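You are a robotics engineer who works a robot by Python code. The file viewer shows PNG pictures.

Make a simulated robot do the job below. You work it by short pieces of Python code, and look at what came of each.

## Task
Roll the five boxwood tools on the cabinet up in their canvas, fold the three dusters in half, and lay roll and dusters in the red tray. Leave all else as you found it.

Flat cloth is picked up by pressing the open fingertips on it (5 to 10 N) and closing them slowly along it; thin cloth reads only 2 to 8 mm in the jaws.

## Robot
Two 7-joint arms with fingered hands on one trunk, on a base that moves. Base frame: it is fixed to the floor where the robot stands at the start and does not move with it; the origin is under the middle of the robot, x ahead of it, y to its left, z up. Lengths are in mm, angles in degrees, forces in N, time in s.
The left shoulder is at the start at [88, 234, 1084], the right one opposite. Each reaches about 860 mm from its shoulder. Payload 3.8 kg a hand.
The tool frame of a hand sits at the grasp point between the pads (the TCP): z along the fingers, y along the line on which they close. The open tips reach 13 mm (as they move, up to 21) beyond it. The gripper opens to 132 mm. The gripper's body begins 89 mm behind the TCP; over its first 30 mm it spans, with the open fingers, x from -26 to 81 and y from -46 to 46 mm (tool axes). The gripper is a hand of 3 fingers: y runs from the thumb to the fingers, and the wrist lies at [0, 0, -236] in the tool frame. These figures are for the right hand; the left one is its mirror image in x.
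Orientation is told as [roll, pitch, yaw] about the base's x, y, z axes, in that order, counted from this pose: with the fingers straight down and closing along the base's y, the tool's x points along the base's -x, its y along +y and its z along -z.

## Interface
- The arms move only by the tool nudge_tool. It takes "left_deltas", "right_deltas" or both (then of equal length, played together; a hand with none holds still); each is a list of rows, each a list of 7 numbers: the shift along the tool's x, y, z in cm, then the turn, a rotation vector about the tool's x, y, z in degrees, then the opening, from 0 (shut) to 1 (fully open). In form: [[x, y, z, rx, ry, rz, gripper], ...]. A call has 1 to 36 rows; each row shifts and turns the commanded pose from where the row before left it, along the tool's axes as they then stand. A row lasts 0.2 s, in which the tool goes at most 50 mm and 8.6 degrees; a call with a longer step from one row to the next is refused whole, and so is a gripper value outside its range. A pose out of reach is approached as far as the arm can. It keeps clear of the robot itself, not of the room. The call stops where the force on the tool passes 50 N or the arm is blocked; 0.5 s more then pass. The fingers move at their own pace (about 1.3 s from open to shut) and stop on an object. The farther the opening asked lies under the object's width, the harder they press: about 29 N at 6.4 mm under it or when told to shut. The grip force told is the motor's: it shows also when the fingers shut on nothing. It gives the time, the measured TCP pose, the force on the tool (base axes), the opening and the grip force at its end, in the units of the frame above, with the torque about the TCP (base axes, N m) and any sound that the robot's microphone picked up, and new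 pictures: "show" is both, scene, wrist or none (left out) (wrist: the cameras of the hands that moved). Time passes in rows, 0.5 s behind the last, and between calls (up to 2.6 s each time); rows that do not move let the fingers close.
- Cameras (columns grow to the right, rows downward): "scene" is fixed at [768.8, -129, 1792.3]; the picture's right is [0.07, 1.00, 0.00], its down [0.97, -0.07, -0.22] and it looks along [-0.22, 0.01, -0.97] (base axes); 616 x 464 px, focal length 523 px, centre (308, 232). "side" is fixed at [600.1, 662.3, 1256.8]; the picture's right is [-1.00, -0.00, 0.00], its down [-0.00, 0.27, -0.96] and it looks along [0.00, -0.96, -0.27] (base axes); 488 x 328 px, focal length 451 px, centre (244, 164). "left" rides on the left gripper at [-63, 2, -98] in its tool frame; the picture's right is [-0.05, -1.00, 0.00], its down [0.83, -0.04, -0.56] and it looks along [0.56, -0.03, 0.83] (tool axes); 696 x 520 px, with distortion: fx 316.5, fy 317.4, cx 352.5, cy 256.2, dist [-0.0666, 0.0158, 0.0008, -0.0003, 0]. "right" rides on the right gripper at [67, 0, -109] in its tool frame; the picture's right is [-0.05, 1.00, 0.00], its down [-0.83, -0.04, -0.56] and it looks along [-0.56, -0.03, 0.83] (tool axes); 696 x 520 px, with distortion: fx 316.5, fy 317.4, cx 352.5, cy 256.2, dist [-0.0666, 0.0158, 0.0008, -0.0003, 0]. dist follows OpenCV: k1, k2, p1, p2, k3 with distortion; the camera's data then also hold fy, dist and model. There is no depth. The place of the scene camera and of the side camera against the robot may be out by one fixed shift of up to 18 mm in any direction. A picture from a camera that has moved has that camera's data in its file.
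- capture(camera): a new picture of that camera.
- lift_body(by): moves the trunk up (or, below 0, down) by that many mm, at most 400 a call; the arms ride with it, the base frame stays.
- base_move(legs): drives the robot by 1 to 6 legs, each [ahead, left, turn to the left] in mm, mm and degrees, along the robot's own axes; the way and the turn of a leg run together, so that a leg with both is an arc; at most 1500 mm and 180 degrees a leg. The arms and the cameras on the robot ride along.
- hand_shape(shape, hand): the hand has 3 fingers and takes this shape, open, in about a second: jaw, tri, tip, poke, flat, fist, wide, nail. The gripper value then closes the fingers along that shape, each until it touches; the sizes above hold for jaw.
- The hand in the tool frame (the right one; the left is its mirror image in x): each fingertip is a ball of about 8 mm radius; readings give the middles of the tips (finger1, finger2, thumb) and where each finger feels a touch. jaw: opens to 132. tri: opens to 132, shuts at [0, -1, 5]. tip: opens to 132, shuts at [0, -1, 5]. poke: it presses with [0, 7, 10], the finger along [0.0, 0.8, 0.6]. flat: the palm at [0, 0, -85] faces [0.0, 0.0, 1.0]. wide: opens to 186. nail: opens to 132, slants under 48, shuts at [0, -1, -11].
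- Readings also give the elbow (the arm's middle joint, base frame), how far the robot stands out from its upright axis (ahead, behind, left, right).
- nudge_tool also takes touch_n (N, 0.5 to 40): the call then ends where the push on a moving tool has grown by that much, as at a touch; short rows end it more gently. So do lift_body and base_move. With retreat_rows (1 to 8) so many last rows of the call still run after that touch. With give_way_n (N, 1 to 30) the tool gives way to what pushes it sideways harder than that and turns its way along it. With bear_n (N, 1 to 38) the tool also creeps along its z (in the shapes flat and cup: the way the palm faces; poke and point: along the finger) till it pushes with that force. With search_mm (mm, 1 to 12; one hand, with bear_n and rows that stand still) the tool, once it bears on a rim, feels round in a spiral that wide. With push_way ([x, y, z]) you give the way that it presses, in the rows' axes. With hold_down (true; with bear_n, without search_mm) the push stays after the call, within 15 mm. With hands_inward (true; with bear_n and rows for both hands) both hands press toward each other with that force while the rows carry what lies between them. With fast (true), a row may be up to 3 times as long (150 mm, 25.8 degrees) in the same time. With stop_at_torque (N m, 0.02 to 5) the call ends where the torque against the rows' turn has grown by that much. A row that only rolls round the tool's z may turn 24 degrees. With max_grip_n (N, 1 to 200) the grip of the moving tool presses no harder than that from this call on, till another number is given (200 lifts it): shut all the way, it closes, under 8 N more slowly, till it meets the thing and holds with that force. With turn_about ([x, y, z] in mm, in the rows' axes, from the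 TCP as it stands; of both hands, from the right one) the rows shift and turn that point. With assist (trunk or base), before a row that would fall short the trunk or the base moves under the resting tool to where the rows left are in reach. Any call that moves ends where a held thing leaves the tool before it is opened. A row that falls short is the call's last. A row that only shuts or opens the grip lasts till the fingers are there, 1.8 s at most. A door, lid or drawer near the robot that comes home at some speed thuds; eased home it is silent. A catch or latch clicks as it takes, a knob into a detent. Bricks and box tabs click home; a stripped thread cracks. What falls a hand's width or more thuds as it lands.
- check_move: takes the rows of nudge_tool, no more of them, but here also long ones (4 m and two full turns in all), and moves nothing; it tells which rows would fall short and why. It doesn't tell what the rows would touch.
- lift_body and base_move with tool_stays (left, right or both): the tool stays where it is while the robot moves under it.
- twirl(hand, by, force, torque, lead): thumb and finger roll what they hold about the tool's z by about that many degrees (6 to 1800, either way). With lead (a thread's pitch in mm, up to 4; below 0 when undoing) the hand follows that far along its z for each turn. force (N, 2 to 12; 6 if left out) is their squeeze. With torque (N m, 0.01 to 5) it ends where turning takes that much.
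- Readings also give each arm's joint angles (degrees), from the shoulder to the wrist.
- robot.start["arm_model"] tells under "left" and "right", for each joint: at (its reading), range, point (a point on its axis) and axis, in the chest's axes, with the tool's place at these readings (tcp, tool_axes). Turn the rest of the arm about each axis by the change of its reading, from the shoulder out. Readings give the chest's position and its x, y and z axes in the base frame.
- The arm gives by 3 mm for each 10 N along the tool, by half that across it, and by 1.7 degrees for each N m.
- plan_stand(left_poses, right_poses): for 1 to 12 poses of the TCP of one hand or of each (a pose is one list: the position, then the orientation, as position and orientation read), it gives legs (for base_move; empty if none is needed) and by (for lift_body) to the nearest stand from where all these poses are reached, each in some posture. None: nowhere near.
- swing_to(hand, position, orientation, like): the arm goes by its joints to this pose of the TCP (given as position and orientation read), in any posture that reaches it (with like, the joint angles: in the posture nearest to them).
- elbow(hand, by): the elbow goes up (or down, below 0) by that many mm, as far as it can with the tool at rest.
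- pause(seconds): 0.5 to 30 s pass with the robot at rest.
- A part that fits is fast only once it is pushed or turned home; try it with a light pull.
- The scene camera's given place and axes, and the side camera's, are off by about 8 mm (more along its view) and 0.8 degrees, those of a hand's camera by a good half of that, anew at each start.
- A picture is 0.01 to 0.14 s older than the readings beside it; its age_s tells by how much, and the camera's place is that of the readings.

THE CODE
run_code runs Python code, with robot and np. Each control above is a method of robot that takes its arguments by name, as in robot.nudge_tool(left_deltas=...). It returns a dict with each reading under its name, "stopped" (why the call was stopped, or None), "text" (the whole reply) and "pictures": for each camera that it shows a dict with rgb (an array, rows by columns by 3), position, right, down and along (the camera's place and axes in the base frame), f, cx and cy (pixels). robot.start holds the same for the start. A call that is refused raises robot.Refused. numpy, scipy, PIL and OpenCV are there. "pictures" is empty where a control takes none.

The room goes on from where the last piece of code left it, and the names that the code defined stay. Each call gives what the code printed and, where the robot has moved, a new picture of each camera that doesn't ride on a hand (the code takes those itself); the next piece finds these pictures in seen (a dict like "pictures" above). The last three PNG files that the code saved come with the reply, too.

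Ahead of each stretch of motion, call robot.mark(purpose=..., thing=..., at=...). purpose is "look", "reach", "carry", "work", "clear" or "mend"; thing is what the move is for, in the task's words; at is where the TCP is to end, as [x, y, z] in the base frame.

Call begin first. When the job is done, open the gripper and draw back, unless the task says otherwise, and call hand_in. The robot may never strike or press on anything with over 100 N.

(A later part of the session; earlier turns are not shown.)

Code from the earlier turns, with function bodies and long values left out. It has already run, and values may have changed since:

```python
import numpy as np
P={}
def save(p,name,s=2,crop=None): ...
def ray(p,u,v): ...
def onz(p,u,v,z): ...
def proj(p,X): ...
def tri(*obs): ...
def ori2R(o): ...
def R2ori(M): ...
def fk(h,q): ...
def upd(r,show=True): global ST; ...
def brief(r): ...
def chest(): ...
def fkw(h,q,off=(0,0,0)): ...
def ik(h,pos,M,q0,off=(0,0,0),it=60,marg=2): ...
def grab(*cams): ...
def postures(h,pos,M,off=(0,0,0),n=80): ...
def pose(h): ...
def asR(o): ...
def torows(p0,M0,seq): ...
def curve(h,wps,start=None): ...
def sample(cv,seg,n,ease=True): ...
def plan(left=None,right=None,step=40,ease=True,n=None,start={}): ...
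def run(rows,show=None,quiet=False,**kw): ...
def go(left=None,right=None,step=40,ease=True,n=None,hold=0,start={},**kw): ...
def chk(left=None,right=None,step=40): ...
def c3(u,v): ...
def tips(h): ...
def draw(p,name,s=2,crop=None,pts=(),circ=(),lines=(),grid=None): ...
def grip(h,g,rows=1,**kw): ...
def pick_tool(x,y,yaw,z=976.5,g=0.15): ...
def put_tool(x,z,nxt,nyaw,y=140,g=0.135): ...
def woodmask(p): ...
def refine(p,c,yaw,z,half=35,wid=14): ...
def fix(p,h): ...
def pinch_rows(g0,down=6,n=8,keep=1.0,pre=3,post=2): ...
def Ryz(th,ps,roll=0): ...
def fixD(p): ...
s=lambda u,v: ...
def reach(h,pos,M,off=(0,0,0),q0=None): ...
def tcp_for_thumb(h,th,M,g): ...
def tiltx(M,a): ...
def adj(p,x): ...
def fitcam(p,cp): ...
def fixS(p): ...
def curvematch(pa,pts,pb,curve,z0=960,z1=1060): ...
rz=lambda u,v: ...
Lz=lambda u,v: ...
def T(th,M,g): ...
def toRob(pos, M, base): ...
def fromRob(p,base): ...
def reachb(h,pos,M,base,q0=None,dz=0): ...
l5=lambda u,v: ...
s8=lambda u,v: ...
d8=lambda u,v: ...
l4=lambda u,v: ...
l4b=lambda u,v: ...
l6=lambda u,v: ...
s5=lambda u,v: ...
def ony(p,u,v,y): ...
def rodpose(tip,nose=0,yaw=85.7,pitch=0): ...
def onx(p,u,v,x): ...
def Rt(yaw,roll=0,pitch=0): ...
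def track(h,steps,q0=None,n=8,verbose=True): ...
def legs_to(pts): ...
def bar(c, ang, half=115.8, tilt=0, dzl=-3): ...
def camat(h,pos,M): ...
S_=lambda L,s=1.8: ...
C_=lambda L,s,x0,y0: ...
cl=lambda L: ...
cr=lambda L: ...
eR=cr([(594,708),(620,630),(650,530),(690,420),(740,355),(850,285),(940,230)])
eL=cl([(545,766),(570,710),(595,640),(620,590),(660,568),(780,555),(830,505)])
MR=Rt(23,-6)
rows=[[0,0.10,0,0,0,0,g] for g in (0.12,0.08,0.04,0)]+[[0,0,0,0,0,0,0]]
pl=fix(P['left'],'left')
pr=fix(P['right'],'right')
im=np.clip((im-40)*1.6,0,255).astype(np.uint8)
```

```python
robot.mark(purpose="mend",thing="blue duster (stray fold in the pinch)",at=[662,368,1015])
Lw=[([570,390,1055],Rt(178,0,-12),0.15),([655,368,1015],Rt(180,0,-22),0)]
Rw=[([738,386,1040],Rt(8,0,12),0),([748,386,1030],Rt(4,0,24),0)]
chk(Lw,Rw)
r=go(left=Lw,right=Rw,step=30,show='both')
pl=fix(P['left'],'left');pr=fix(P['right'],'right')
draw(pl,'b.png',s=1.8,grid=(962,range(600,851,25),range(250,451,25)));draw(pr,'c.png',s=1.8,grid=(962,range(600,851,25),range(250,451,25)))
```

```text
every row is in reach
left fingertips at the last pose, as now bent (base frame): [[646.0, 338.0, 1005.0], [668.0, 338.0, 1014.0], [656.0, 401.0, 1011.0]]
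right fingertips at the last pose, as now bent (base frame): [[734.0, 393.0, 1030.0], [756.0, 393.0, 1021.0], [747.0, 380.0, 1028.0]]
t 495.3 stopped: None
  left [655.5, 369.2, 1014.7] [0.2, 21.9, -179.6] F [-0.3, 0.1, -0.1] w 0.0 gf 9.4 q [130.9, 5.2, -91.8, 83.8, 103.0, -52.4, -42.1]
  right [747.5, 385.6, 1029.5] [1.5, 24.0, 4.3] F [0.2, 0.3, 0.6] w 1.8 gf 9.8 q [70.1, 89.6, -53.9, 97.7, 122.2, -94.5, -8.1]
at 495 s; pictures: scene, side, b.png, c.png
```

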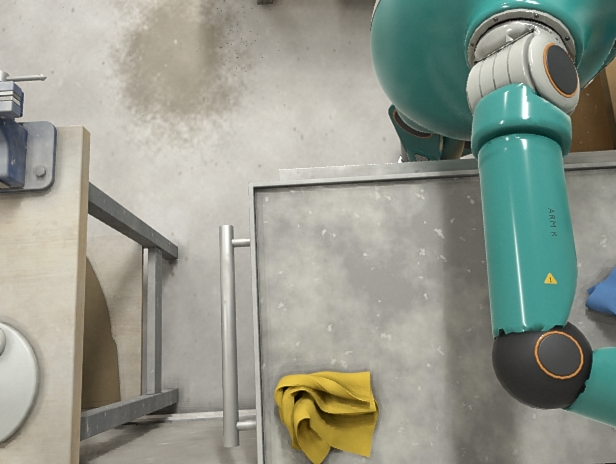

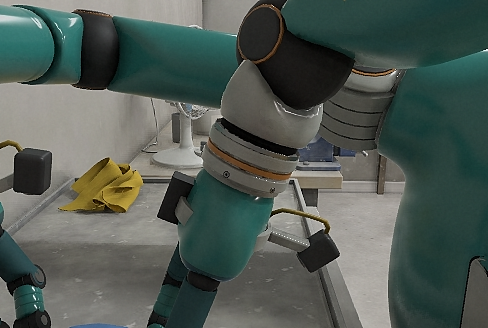

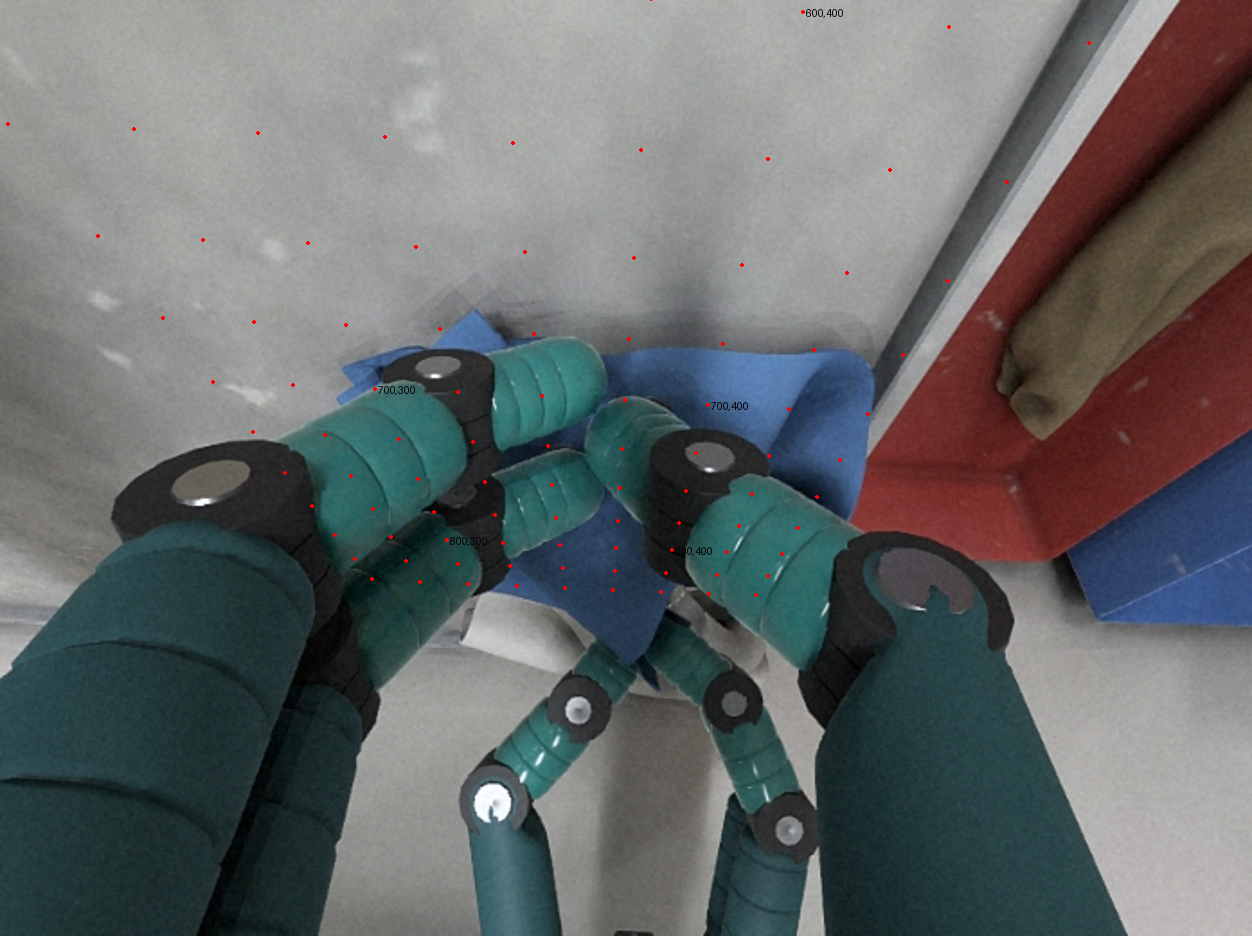

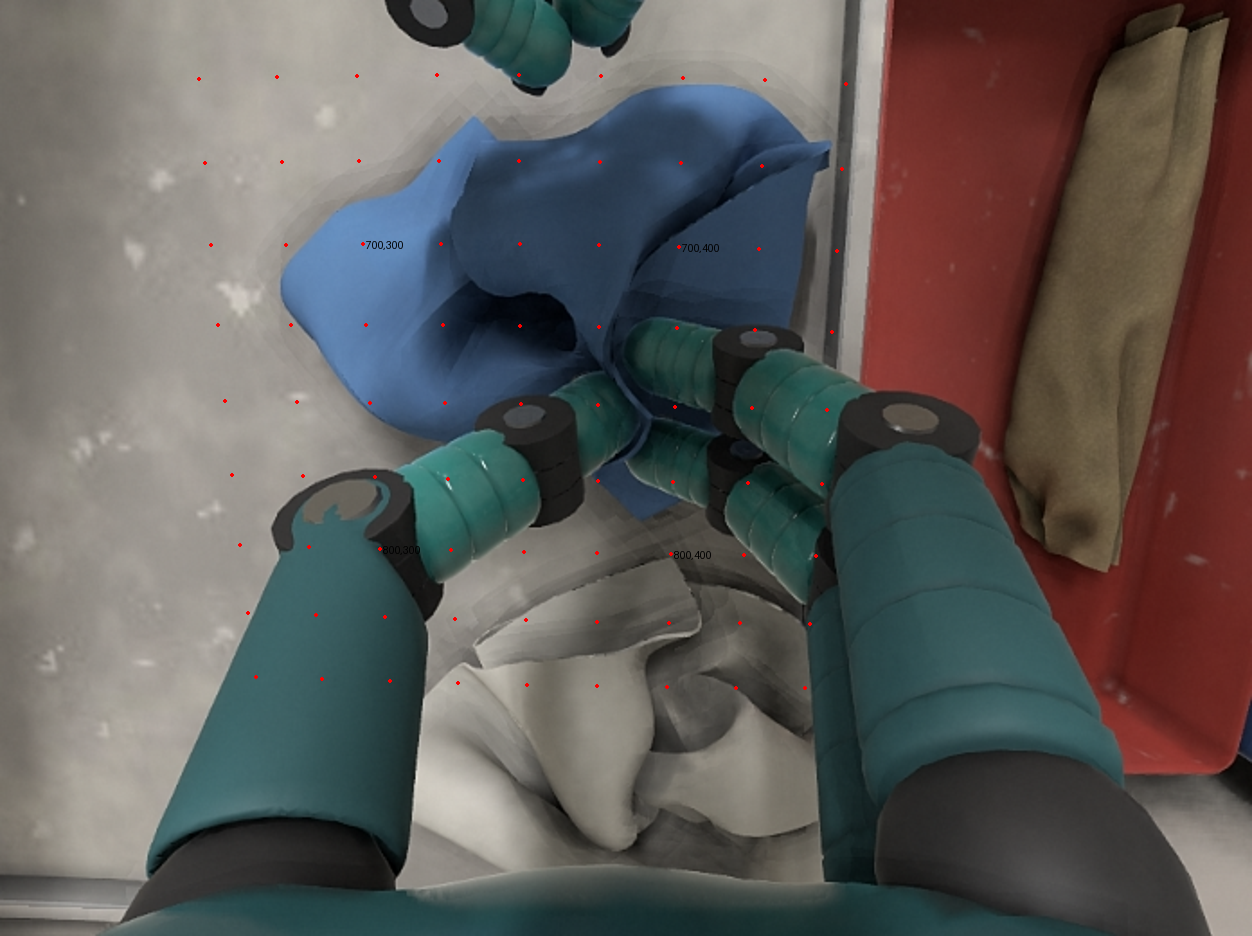

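```python
robot.mark(purpose="mend",thing="blue duster (stray fold in the pinch)",at=[690,370,978])
ML=Rt(180,0,-18)
r=go(left=[([680,370,1003],ML,0),([689,370,982],ML,0)],step=12,quiet=True)
r=run({'left':[[0,0,0,0,0,0,0]]*5},bear_n=9,hold_down=True)
MR=Rt(4,0,24)
r=go(right=[([772,390,1046],MR,0)],step=5,ease=False,max_grip_n=5,touch_n=5,show='wrist')
grab('left')
save(P['left'],'b.png',s=3,crop=(150,150,550,480));save(P['right'],'c.png',s=3,crop=(130,0,540,340))
```

```text
t 498.2 stopped: None
  left [692.2, 368.9, 973.2] [0.0, 18.2, 179.8] F [-1.2, -1.9, 8.3] w 0.0 gf 15.3 q [125.6, -5.2, -92.7, 66.1, 106.7, -56.5, -53.2]
  right [746.7, 385.2, 1029.7] [1.5, 23.8, 4.3] F [0.2, 0.3, 0.2] w 1.8 gf 10.4 q [70.1, 89.5, -53.9, 97.7, 122.0, -94.5, -8.0]
t 500.0 stopped: None
  left [692.4, 368.8, 973.0] [0.1, 18.1, 179.9] F [-2.4, -1.9, 8.3] w 0.0 gf 15.1 q [125.6, -5.3, -92.6, 65.9, 106.8, -56.6, -53.3]
  right [772.6, 390.1, 1046.6] [1.6, 23.9, 4.3] F [0.1, -0.1, -0.3] w 1.4 gf 5.3 q [72.4, 87.6, -53.4, 90.5, 121.3, -99.5, -11.1]
at 500 s; pictures: scene, side, b.png, c.png
```

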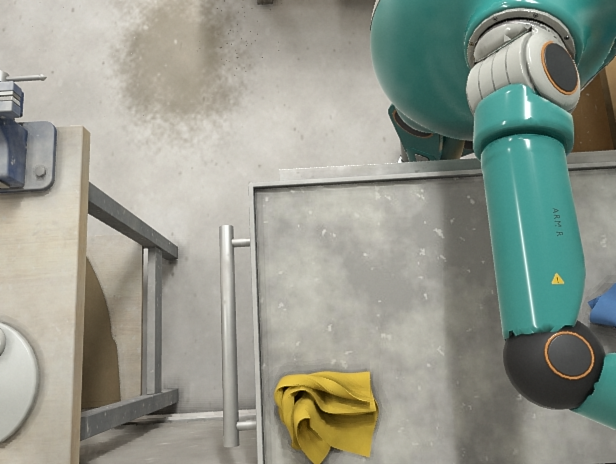

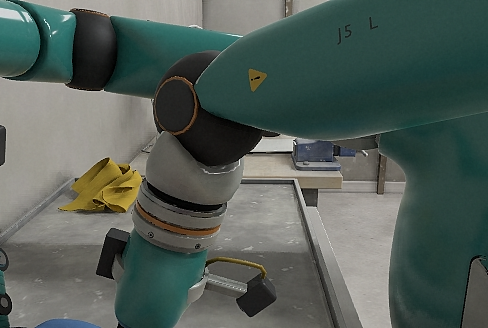

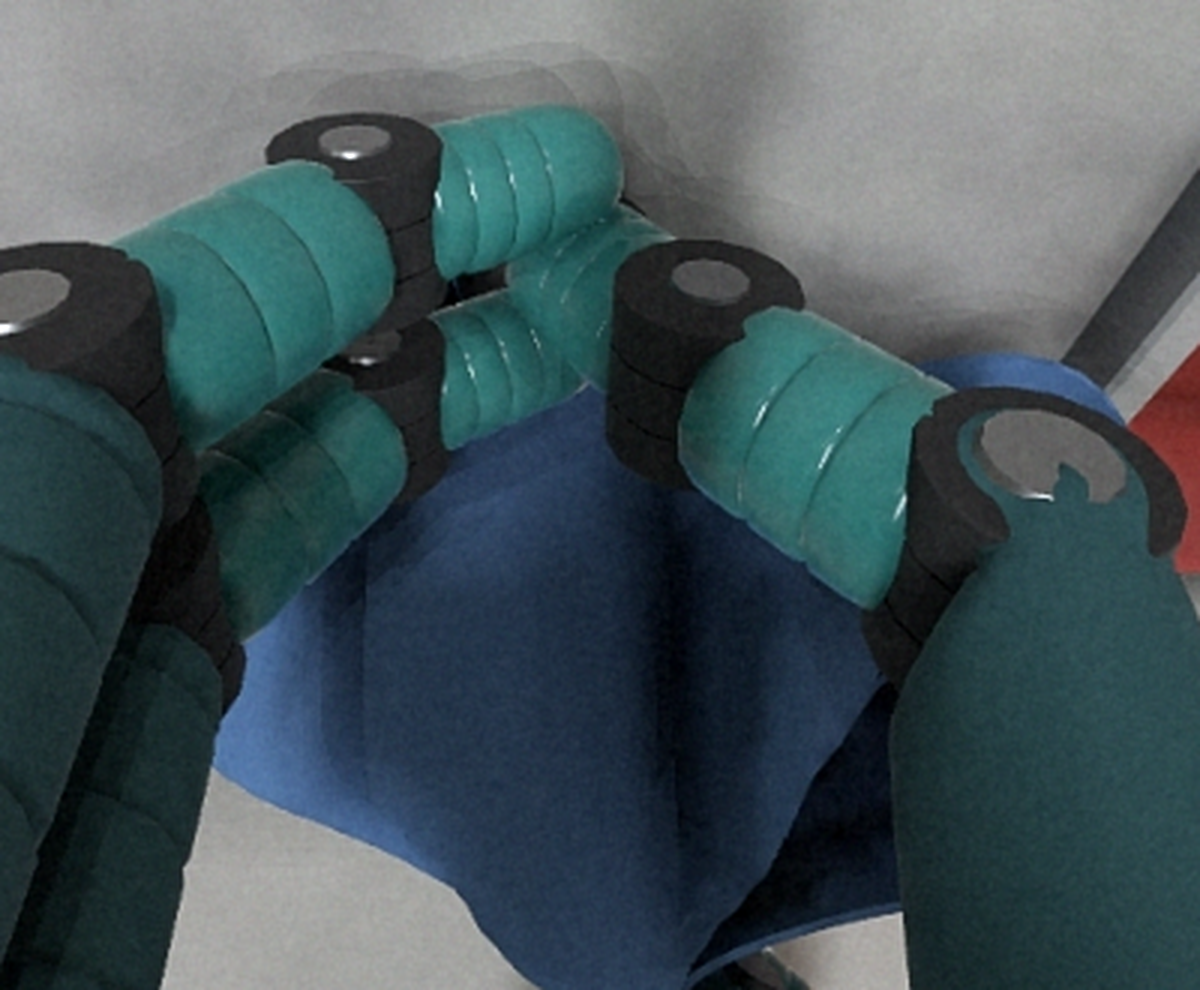

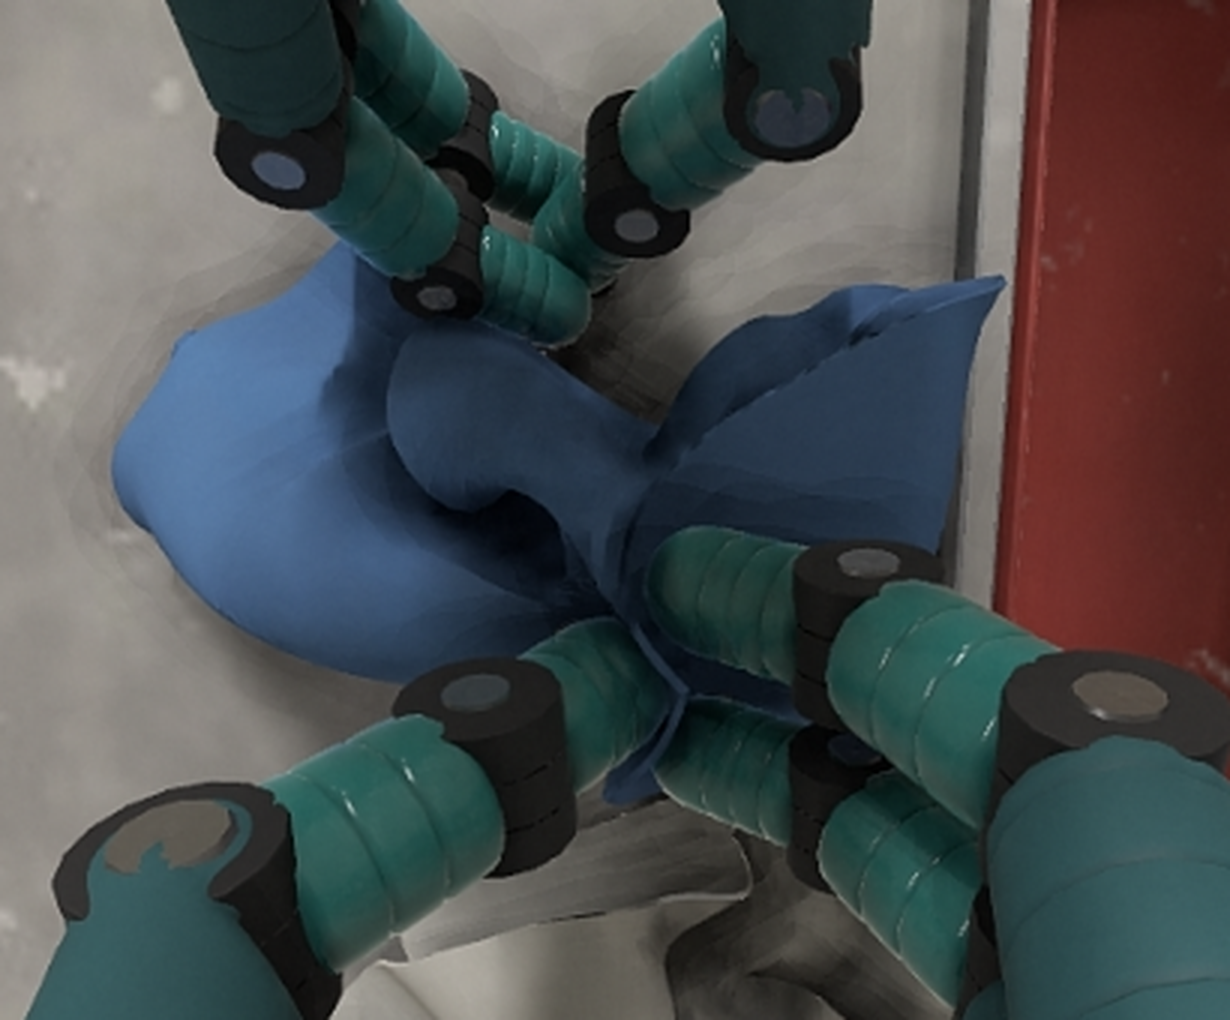

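```python
pl=fix(P['left'],'left');pr=fix(P['right'],'right');pc=fixS(seen['scene'])
draw(pr,'c.png',s=3,crop=(130,0,540,340),grid=(975,range(650,851,25),range(250,451,25)))
draw(pc,'a.png',s=12,crop=(560,265,616,345),grid=(975,range(650,851,25),range(250,451,25)))
print(tri((pr,*C_([(112,470)],3,130,0)[0]),(pc,587,312)))
for uv in [(270,450),(330,560),(200,400)]: print([onz(pr,*C_([uv],3,130,0)[0],z).round().tolist() for z in (970,985,1000)])
```

```text
(array([734.4, 281.2, 973.1]), [2.0, 2.0])
[[732.0, 312.0, 970.0], [734.0, 318.0, 985.0], [737.0, 324.0, 1000.0]]
[[754.0, 323.0, 970.0], [754.0, 329.0, 985.0], [755.0, 334.0, 1000.0]]
[[723.0, 298.0, 970.0], [726.0, 305.0, 985.0], [729.0, 313.0, 1000.0]]
at 500 s; pictures: c.png, a.png
```

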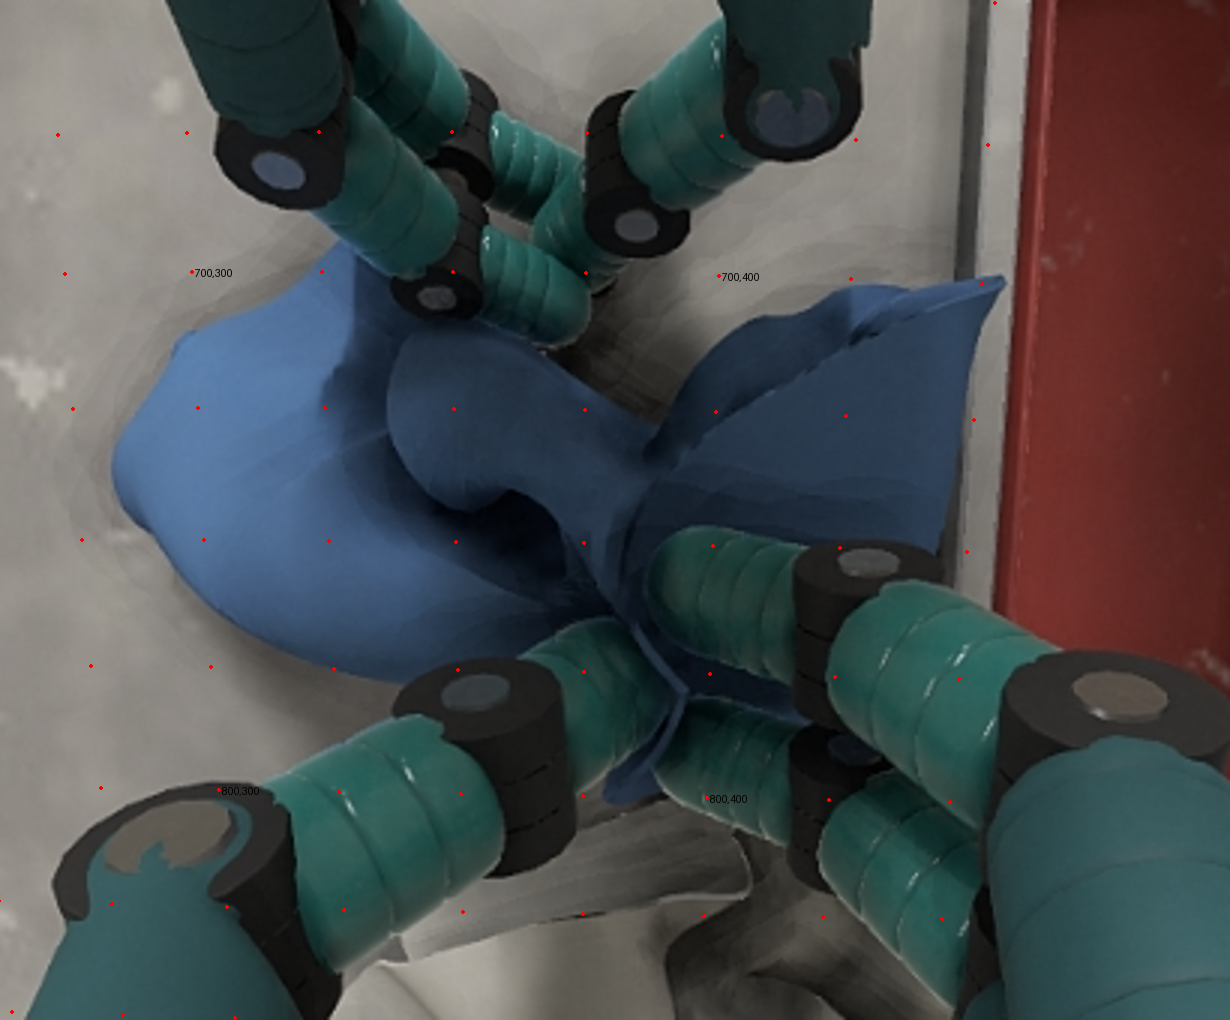

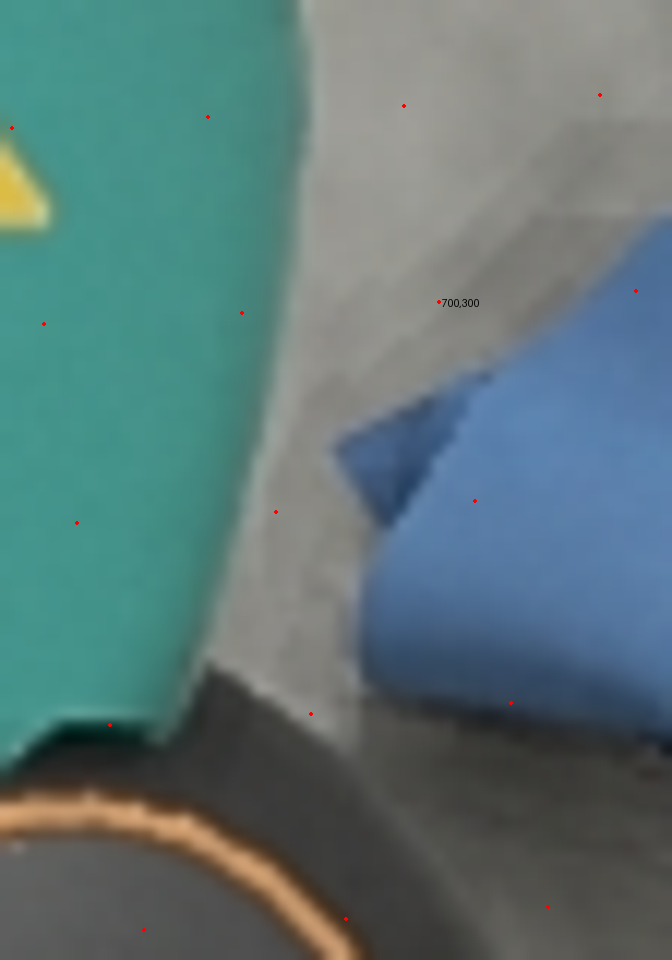

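```python
robot.mark(purpose="mend",thing="blue duster (stray fold in the pinch)",at=[736,320,978])
ML=Rt(172,0,-14)
Lw=[([682,355,1005],Rt(178,0,-17),0),([712,330,1022],ML,0),([733,320,1010],ML,0),([734,320,983],ML,0)]
chk(Lw)
r=go(left=Lw,step=18,quiet=True)
r=run({'left':[[0,0,0,0,0,0,0]]*4},bear_n=9,hold_down=True)
r=go(right=[([782,412,1060],MR,0)],step=5,ease=False,max_grip_n=5,touch_n=5,show='wrist')
grab('left')
save(P['left'],'b.png',s=1.8);save(P['right'],'c.png',s=3,crop=(100,0,510,340))
```

```text
left hand would fall short: row 5 (row 5: joint 2 at its end (1 is at the shoulder); short by 19.0 mm and 1.0 degrees; the last pose is in reach with the trunk moved by -50.0 mm; with assist the robot looks for a place from which the rows are in reach)
left fingertips at the last pose, as now bent (base frame): [[724.0, 320.0, 973.0], [747.0, 316.0, 978.0], [736.0, 324.0, 976.0]]
t 503.0 stopped: None
  left [734.0, 322.1, 992.4] [-2.4, 14.2, 171.8] F [0.1, 0.1, -0.1] w 0.0 gf 14.9 q [130.7, -23.4, -89.9, 33.0, 118.2, -68.7, -75.8]
  right [773.1, 390.4, 1046.3] [1.6, 23.9, 4.3] F [0.1, -0.2, -0.4] w 1.4 gf 4.9 q [72.5, 87.8, -53.3, 90.7, 121.4, -99.5, -11.0]
t 504.7 stopped: None
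  left [734.0, 322.0, 992.3] [-2.4, 14.2, 171.8] F [0.1, -0.1, -0.3] w 0.0 gf 15.4 q [130.7, -23.4, -89.9, 33.0, 118.2, -68.7, -75.8]
  right [781.7, 412.4, 1059.6] [2.1, 23.9, 4.5] F [0.1, 0.0, -0.1] w 1.4 gf 5.4 q [75.9, 83.5, -53.1, 84.8, 119.8, -102.7, -11.1]
at 505 s; pictures: scene, side, b.png, c.png
```

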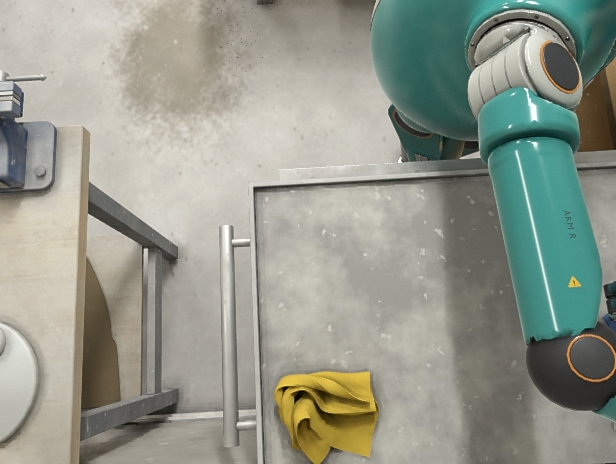

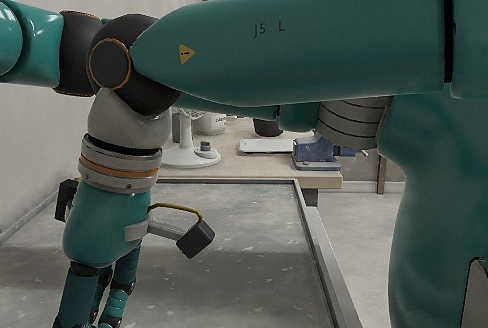

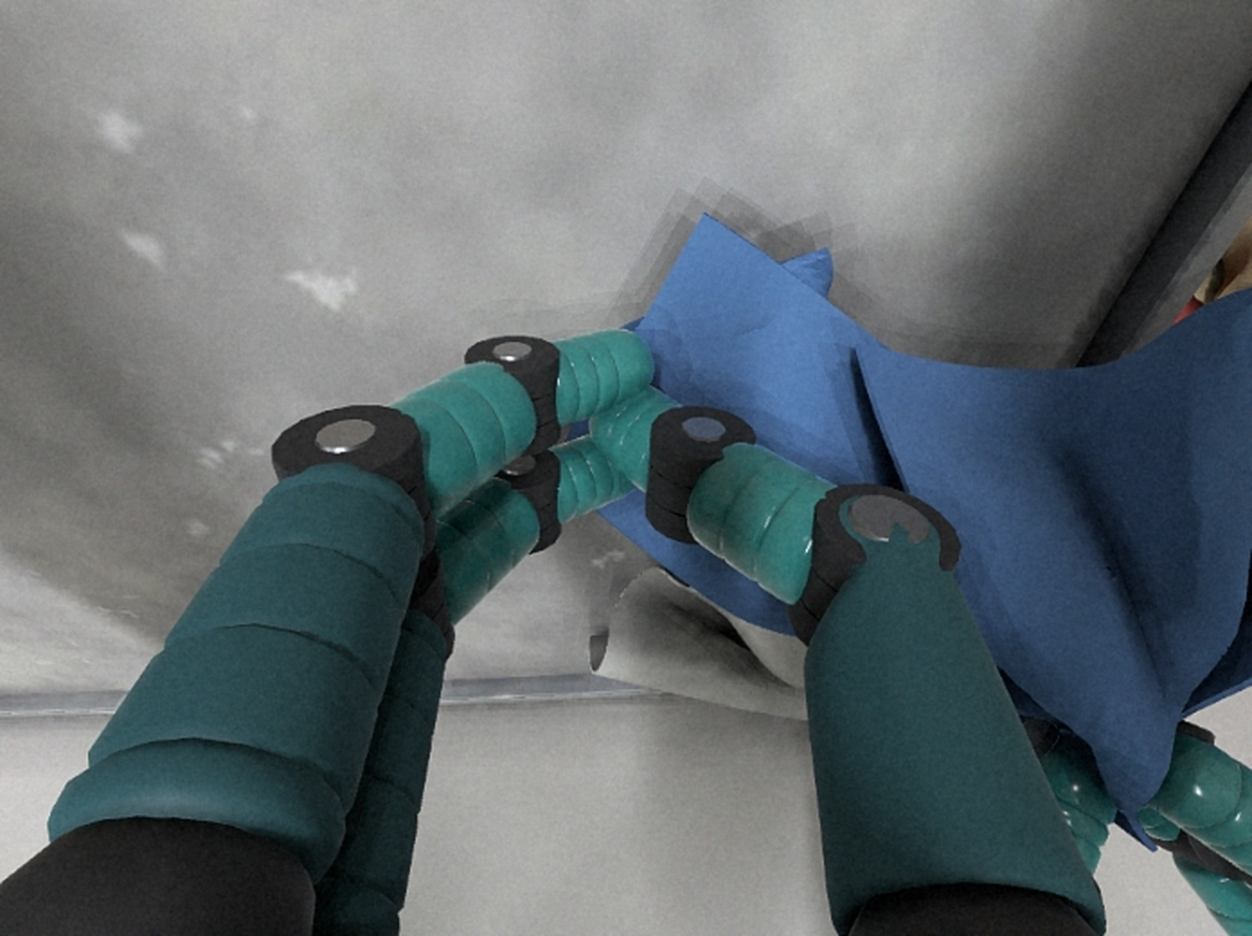

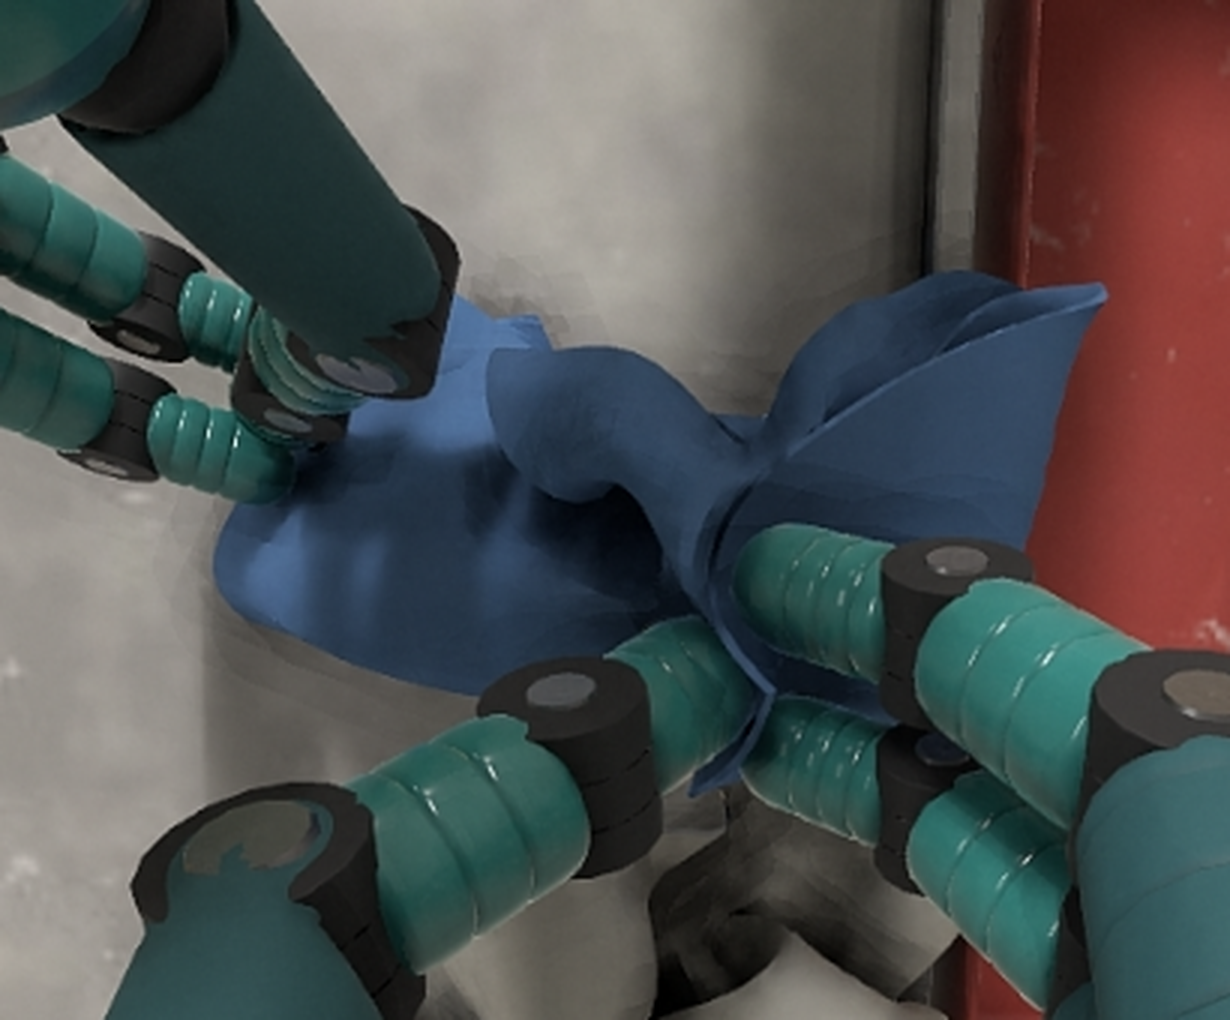

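```python
pl=fix(P['left'],'left');pr=fix(P['right'],'right')
print('A',tri((pl,*S_([(705,213)])[0]),(pr,*C_([(452,292)],3,100,0)[0])))
print('under',tri((pl,*S_([(830,250)])[0]),(pr,*C_([(540,315)],3,100,0)[0])))
print('crease',tri((pl,*S_([(856,347)])[0]),(pr,*C_([(492,350)],3,100,0)[0])))
for n_,uv in [('A',(705,213)),('e1',(785,265)),('e1',(860,325)),('e2',(640,322)),('under',(830,250))]: print(n_,[onz(pl,*S_([uv])[0],z).round().tolist() for z in (960,968,976)])
save(P['left'],'b.png',s=6,crop=(310,80,520,260))
```

```text
A (array([704.6, 344.9, 955.4]), [2.0, 2.0])
under (array([711.3, 368.4, 965.4]), [0.1, 0.1])
crease (array([722.1, 366.5, 987.3]), [3.3, 3.3])
A [[704.0, 343.0, 960.0], [700.0, 342.0, 968.0], [696.0, 341.0, 976.0]]
e1 [[717.0, 361.0, 960.0], [712.0, 358.0, 968.0], [708.0, 356.0, 976.0]]
e1 [[735.0, 381.0, 960.0], [729.0, 378.0, 968.0], [723.0, 374.0, 976.0]]
e2 [[729.0, 327.0, 960.0], [724.0, 327.0, 968.0], [718.0, 327.0, 976.0]]
under [[714.0, 370.0, 960.0], [710.0, 367.0, 968.0], [705.0, 365.0, 976.0]]
at 505 s; pictures: b.png
```

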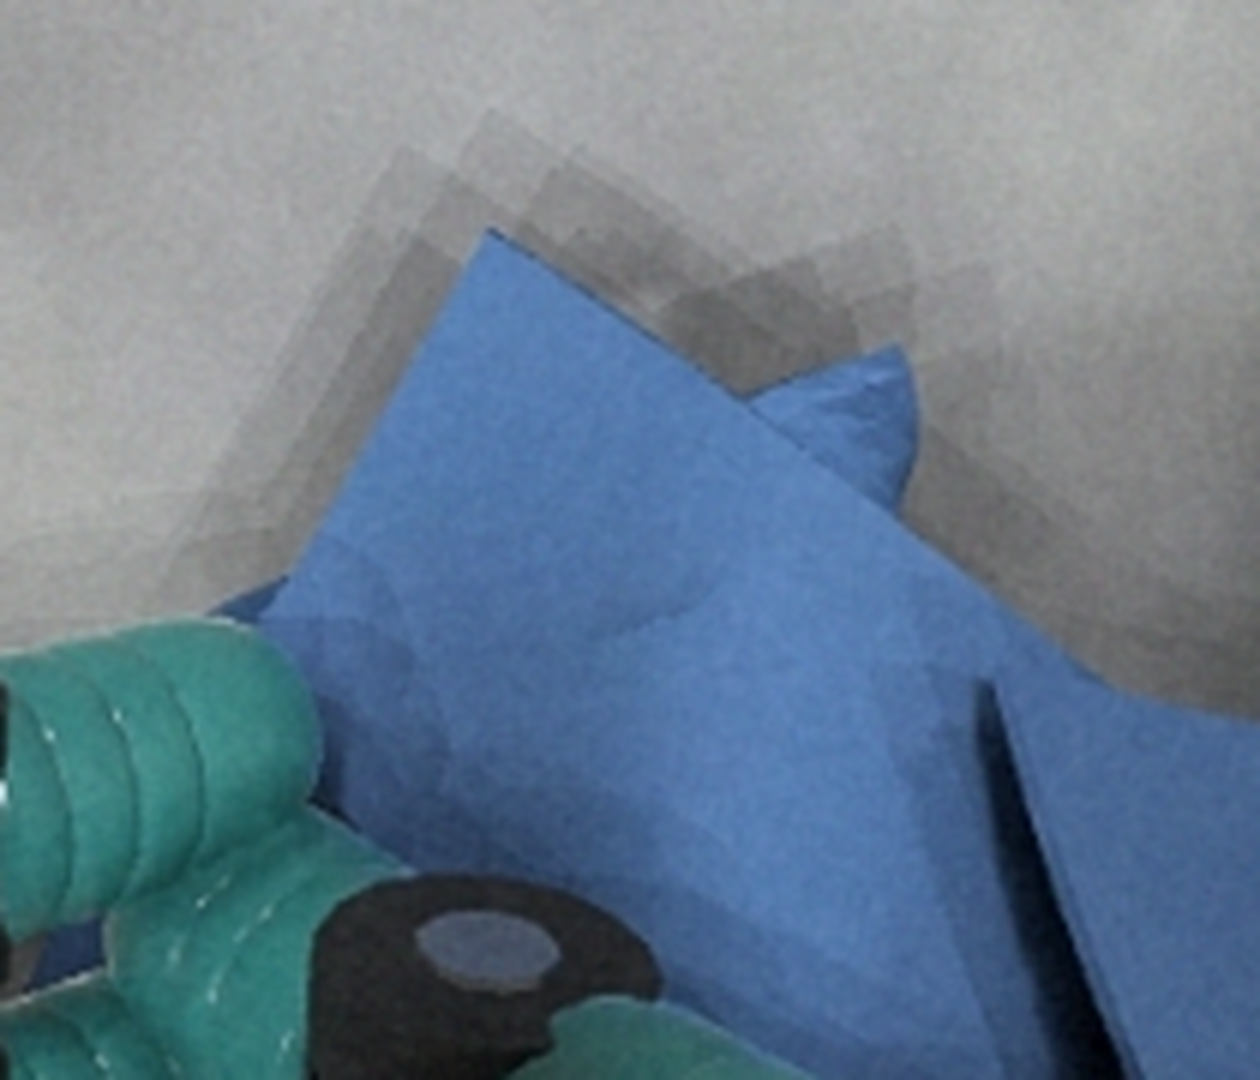

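```python
def ok(left=None,right=None,step=40):
    rows,_=plan(left,right,step,n=None)
    if len(next(iter(rows.values())))>36: rows,_=plan(left,right,step,n=36,ease=False)
    t=robot.check_move(**{h+'_deltas':rows[h][:36] for h in rows})['text']
    if not t.startswith('every row'): print(t); return False
    return True
robot.mark(purpose="mend",thing="blue duster (pin its second corner)",at=[718,350,977])
ML=Rt(180,0,-27)
Lw=[([722,332,1003],Rt(176,0,-20),0),([716,349,998],ML,0),([717,350,983],ML,0)]
if ok(Lw):
    r=go(left=Lw,step=14,quiet=True)
    r=run({'left':[[0,0,0,0,0,0,0]]*4},bear_n=9,hold_down=True,show='wrist')
    grab('right');print(tips('left').round())
    save(P['left'],'b.png',s=3,crop=(150,60,560,400));save(P['right'],'c.png',s=3,crop=(100,0,510,340))
```

```text
t 508.5 stopped: None
  left [722.7, 348.4, 974.4] [0.0, 26.5, 180.0] F [-1.6, -0.9, 7.8] w 0.0 gf 15.1 q [131.3, -8.1, -98.7, 66.1, 107.2, -44.2, -47.4]
  right [781.4, 411.8, 1059.2] [2.0, 23.8, 4.5] F [0.0, -0.1, -0.1] w 1.4 gf 4.7 q [75.7, 83.4, -53.2, 84.6, 119.7, -102.7, -11.2]
[[713. 347. 966.]
 [735. 346. 977.]
 [723. 350. 972.]]
at 509 s; pictures: scene, side, b.png, c.png
```

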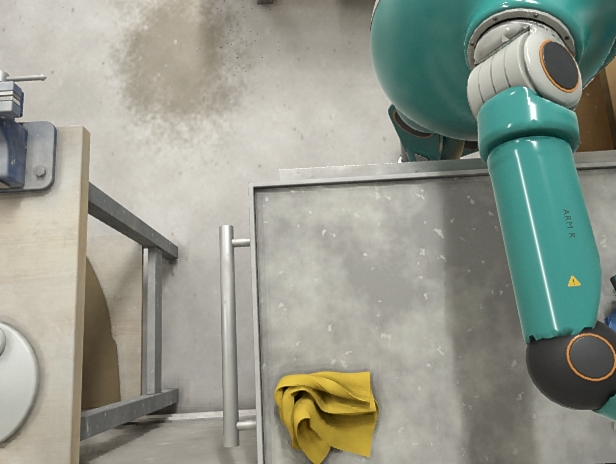

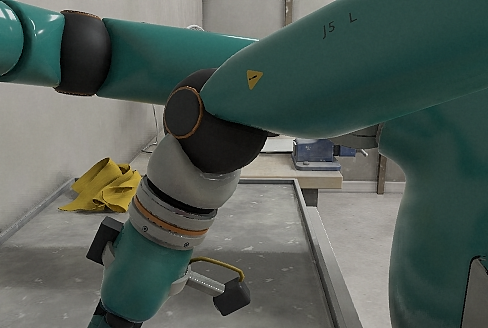

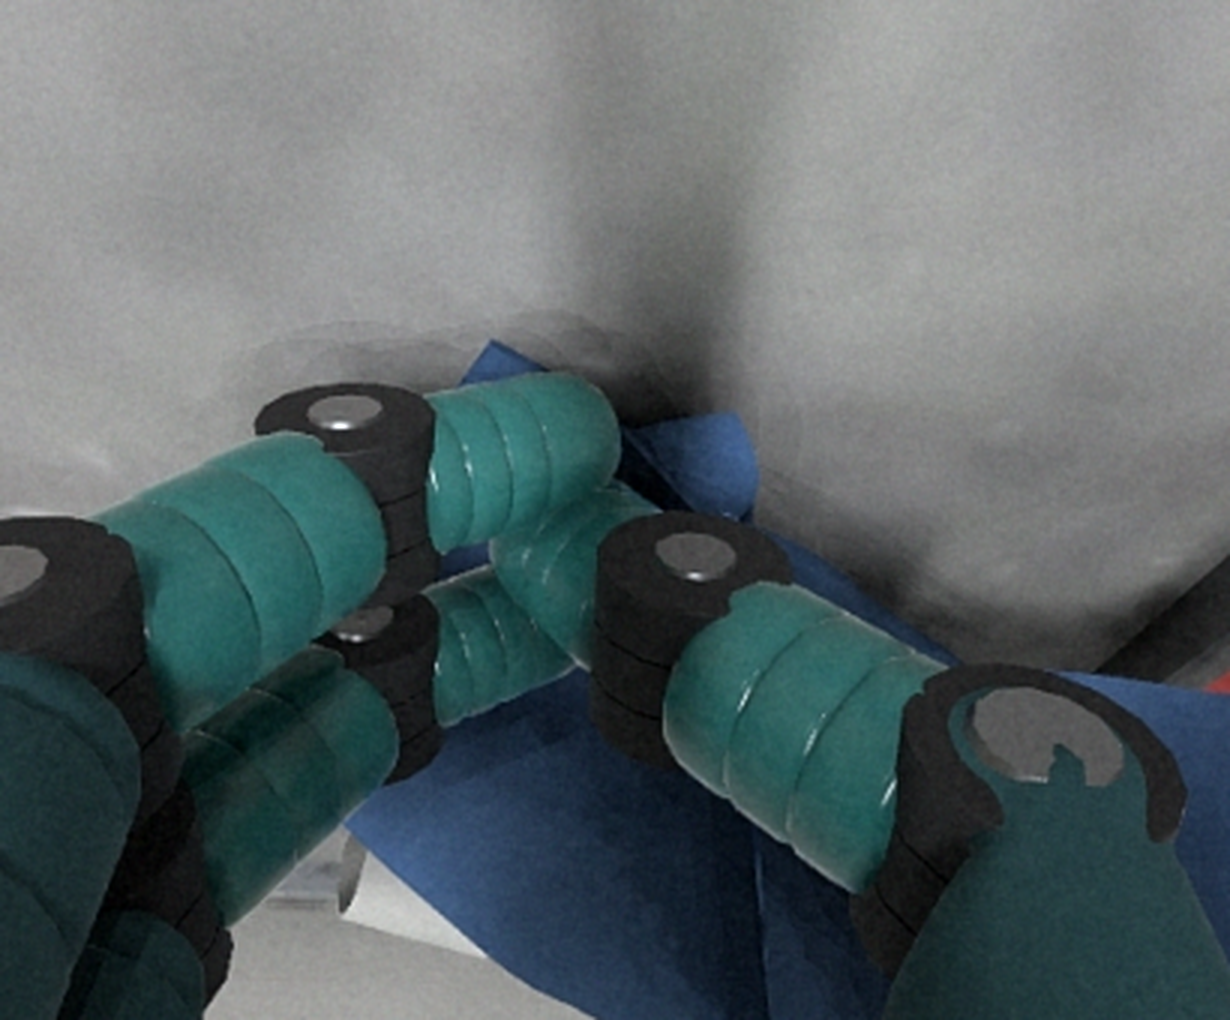

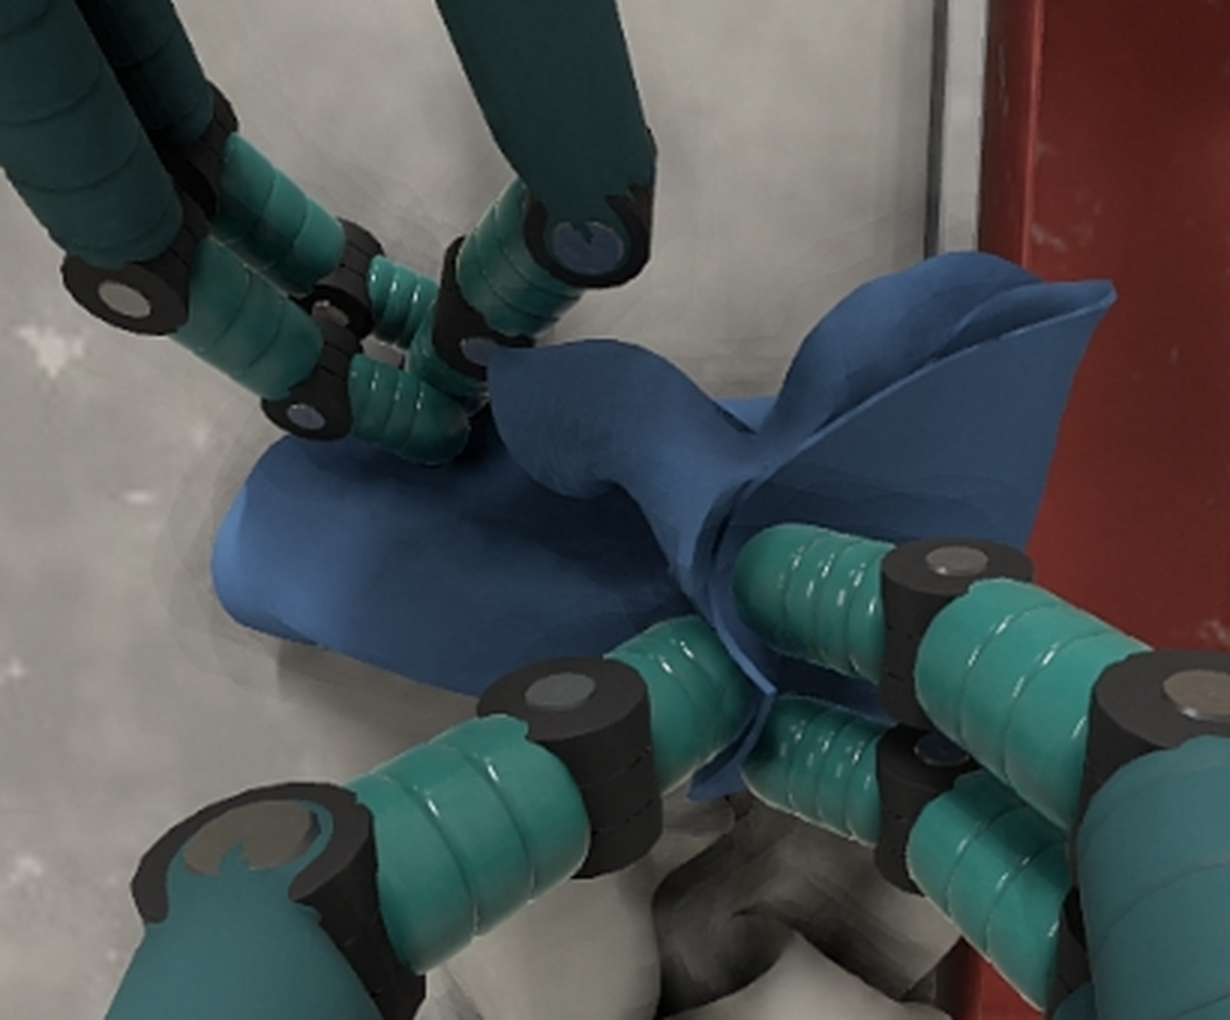

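```python
robot.mark(purpose="mend",thing="blue duster (stray fold in the pinch)",at=[808,425,1085])
Rw=[([808,425,1085],Rt(4,6,24),0)]
if ok(None,Rw):
    r=go(right=Rw,step=5,ease=False,max_grip_n=5,touch_n=5,show='wrist')
    grab('left')
    save(P['left'],'b.png',s=1.8);save(P['right'],'c.png',s=3,crop=(100,0,510,340))
```

```text
t 510.8 stopped: None
  left [723.7, 348.9, 974.4] [0.0, 26.6, -180.0] F [-0.8, -1.4, 9.4] w 0.0 gf 15.0 q [131.1, -8.2, -98.7, 65.9, 107.2, -44.3, -47.5]
  right [808.2, 425.4, 1085.4] [8.3, 23.7, 6.9] F [-0.1, -0.2, -0.1] w 1.4 gf 5.1 q [77.6, 82.4, -51.1, 77.1, 119.6, -104.0, -16.9]
at 511 s; pictures: scene, side, b.png, c.png
```

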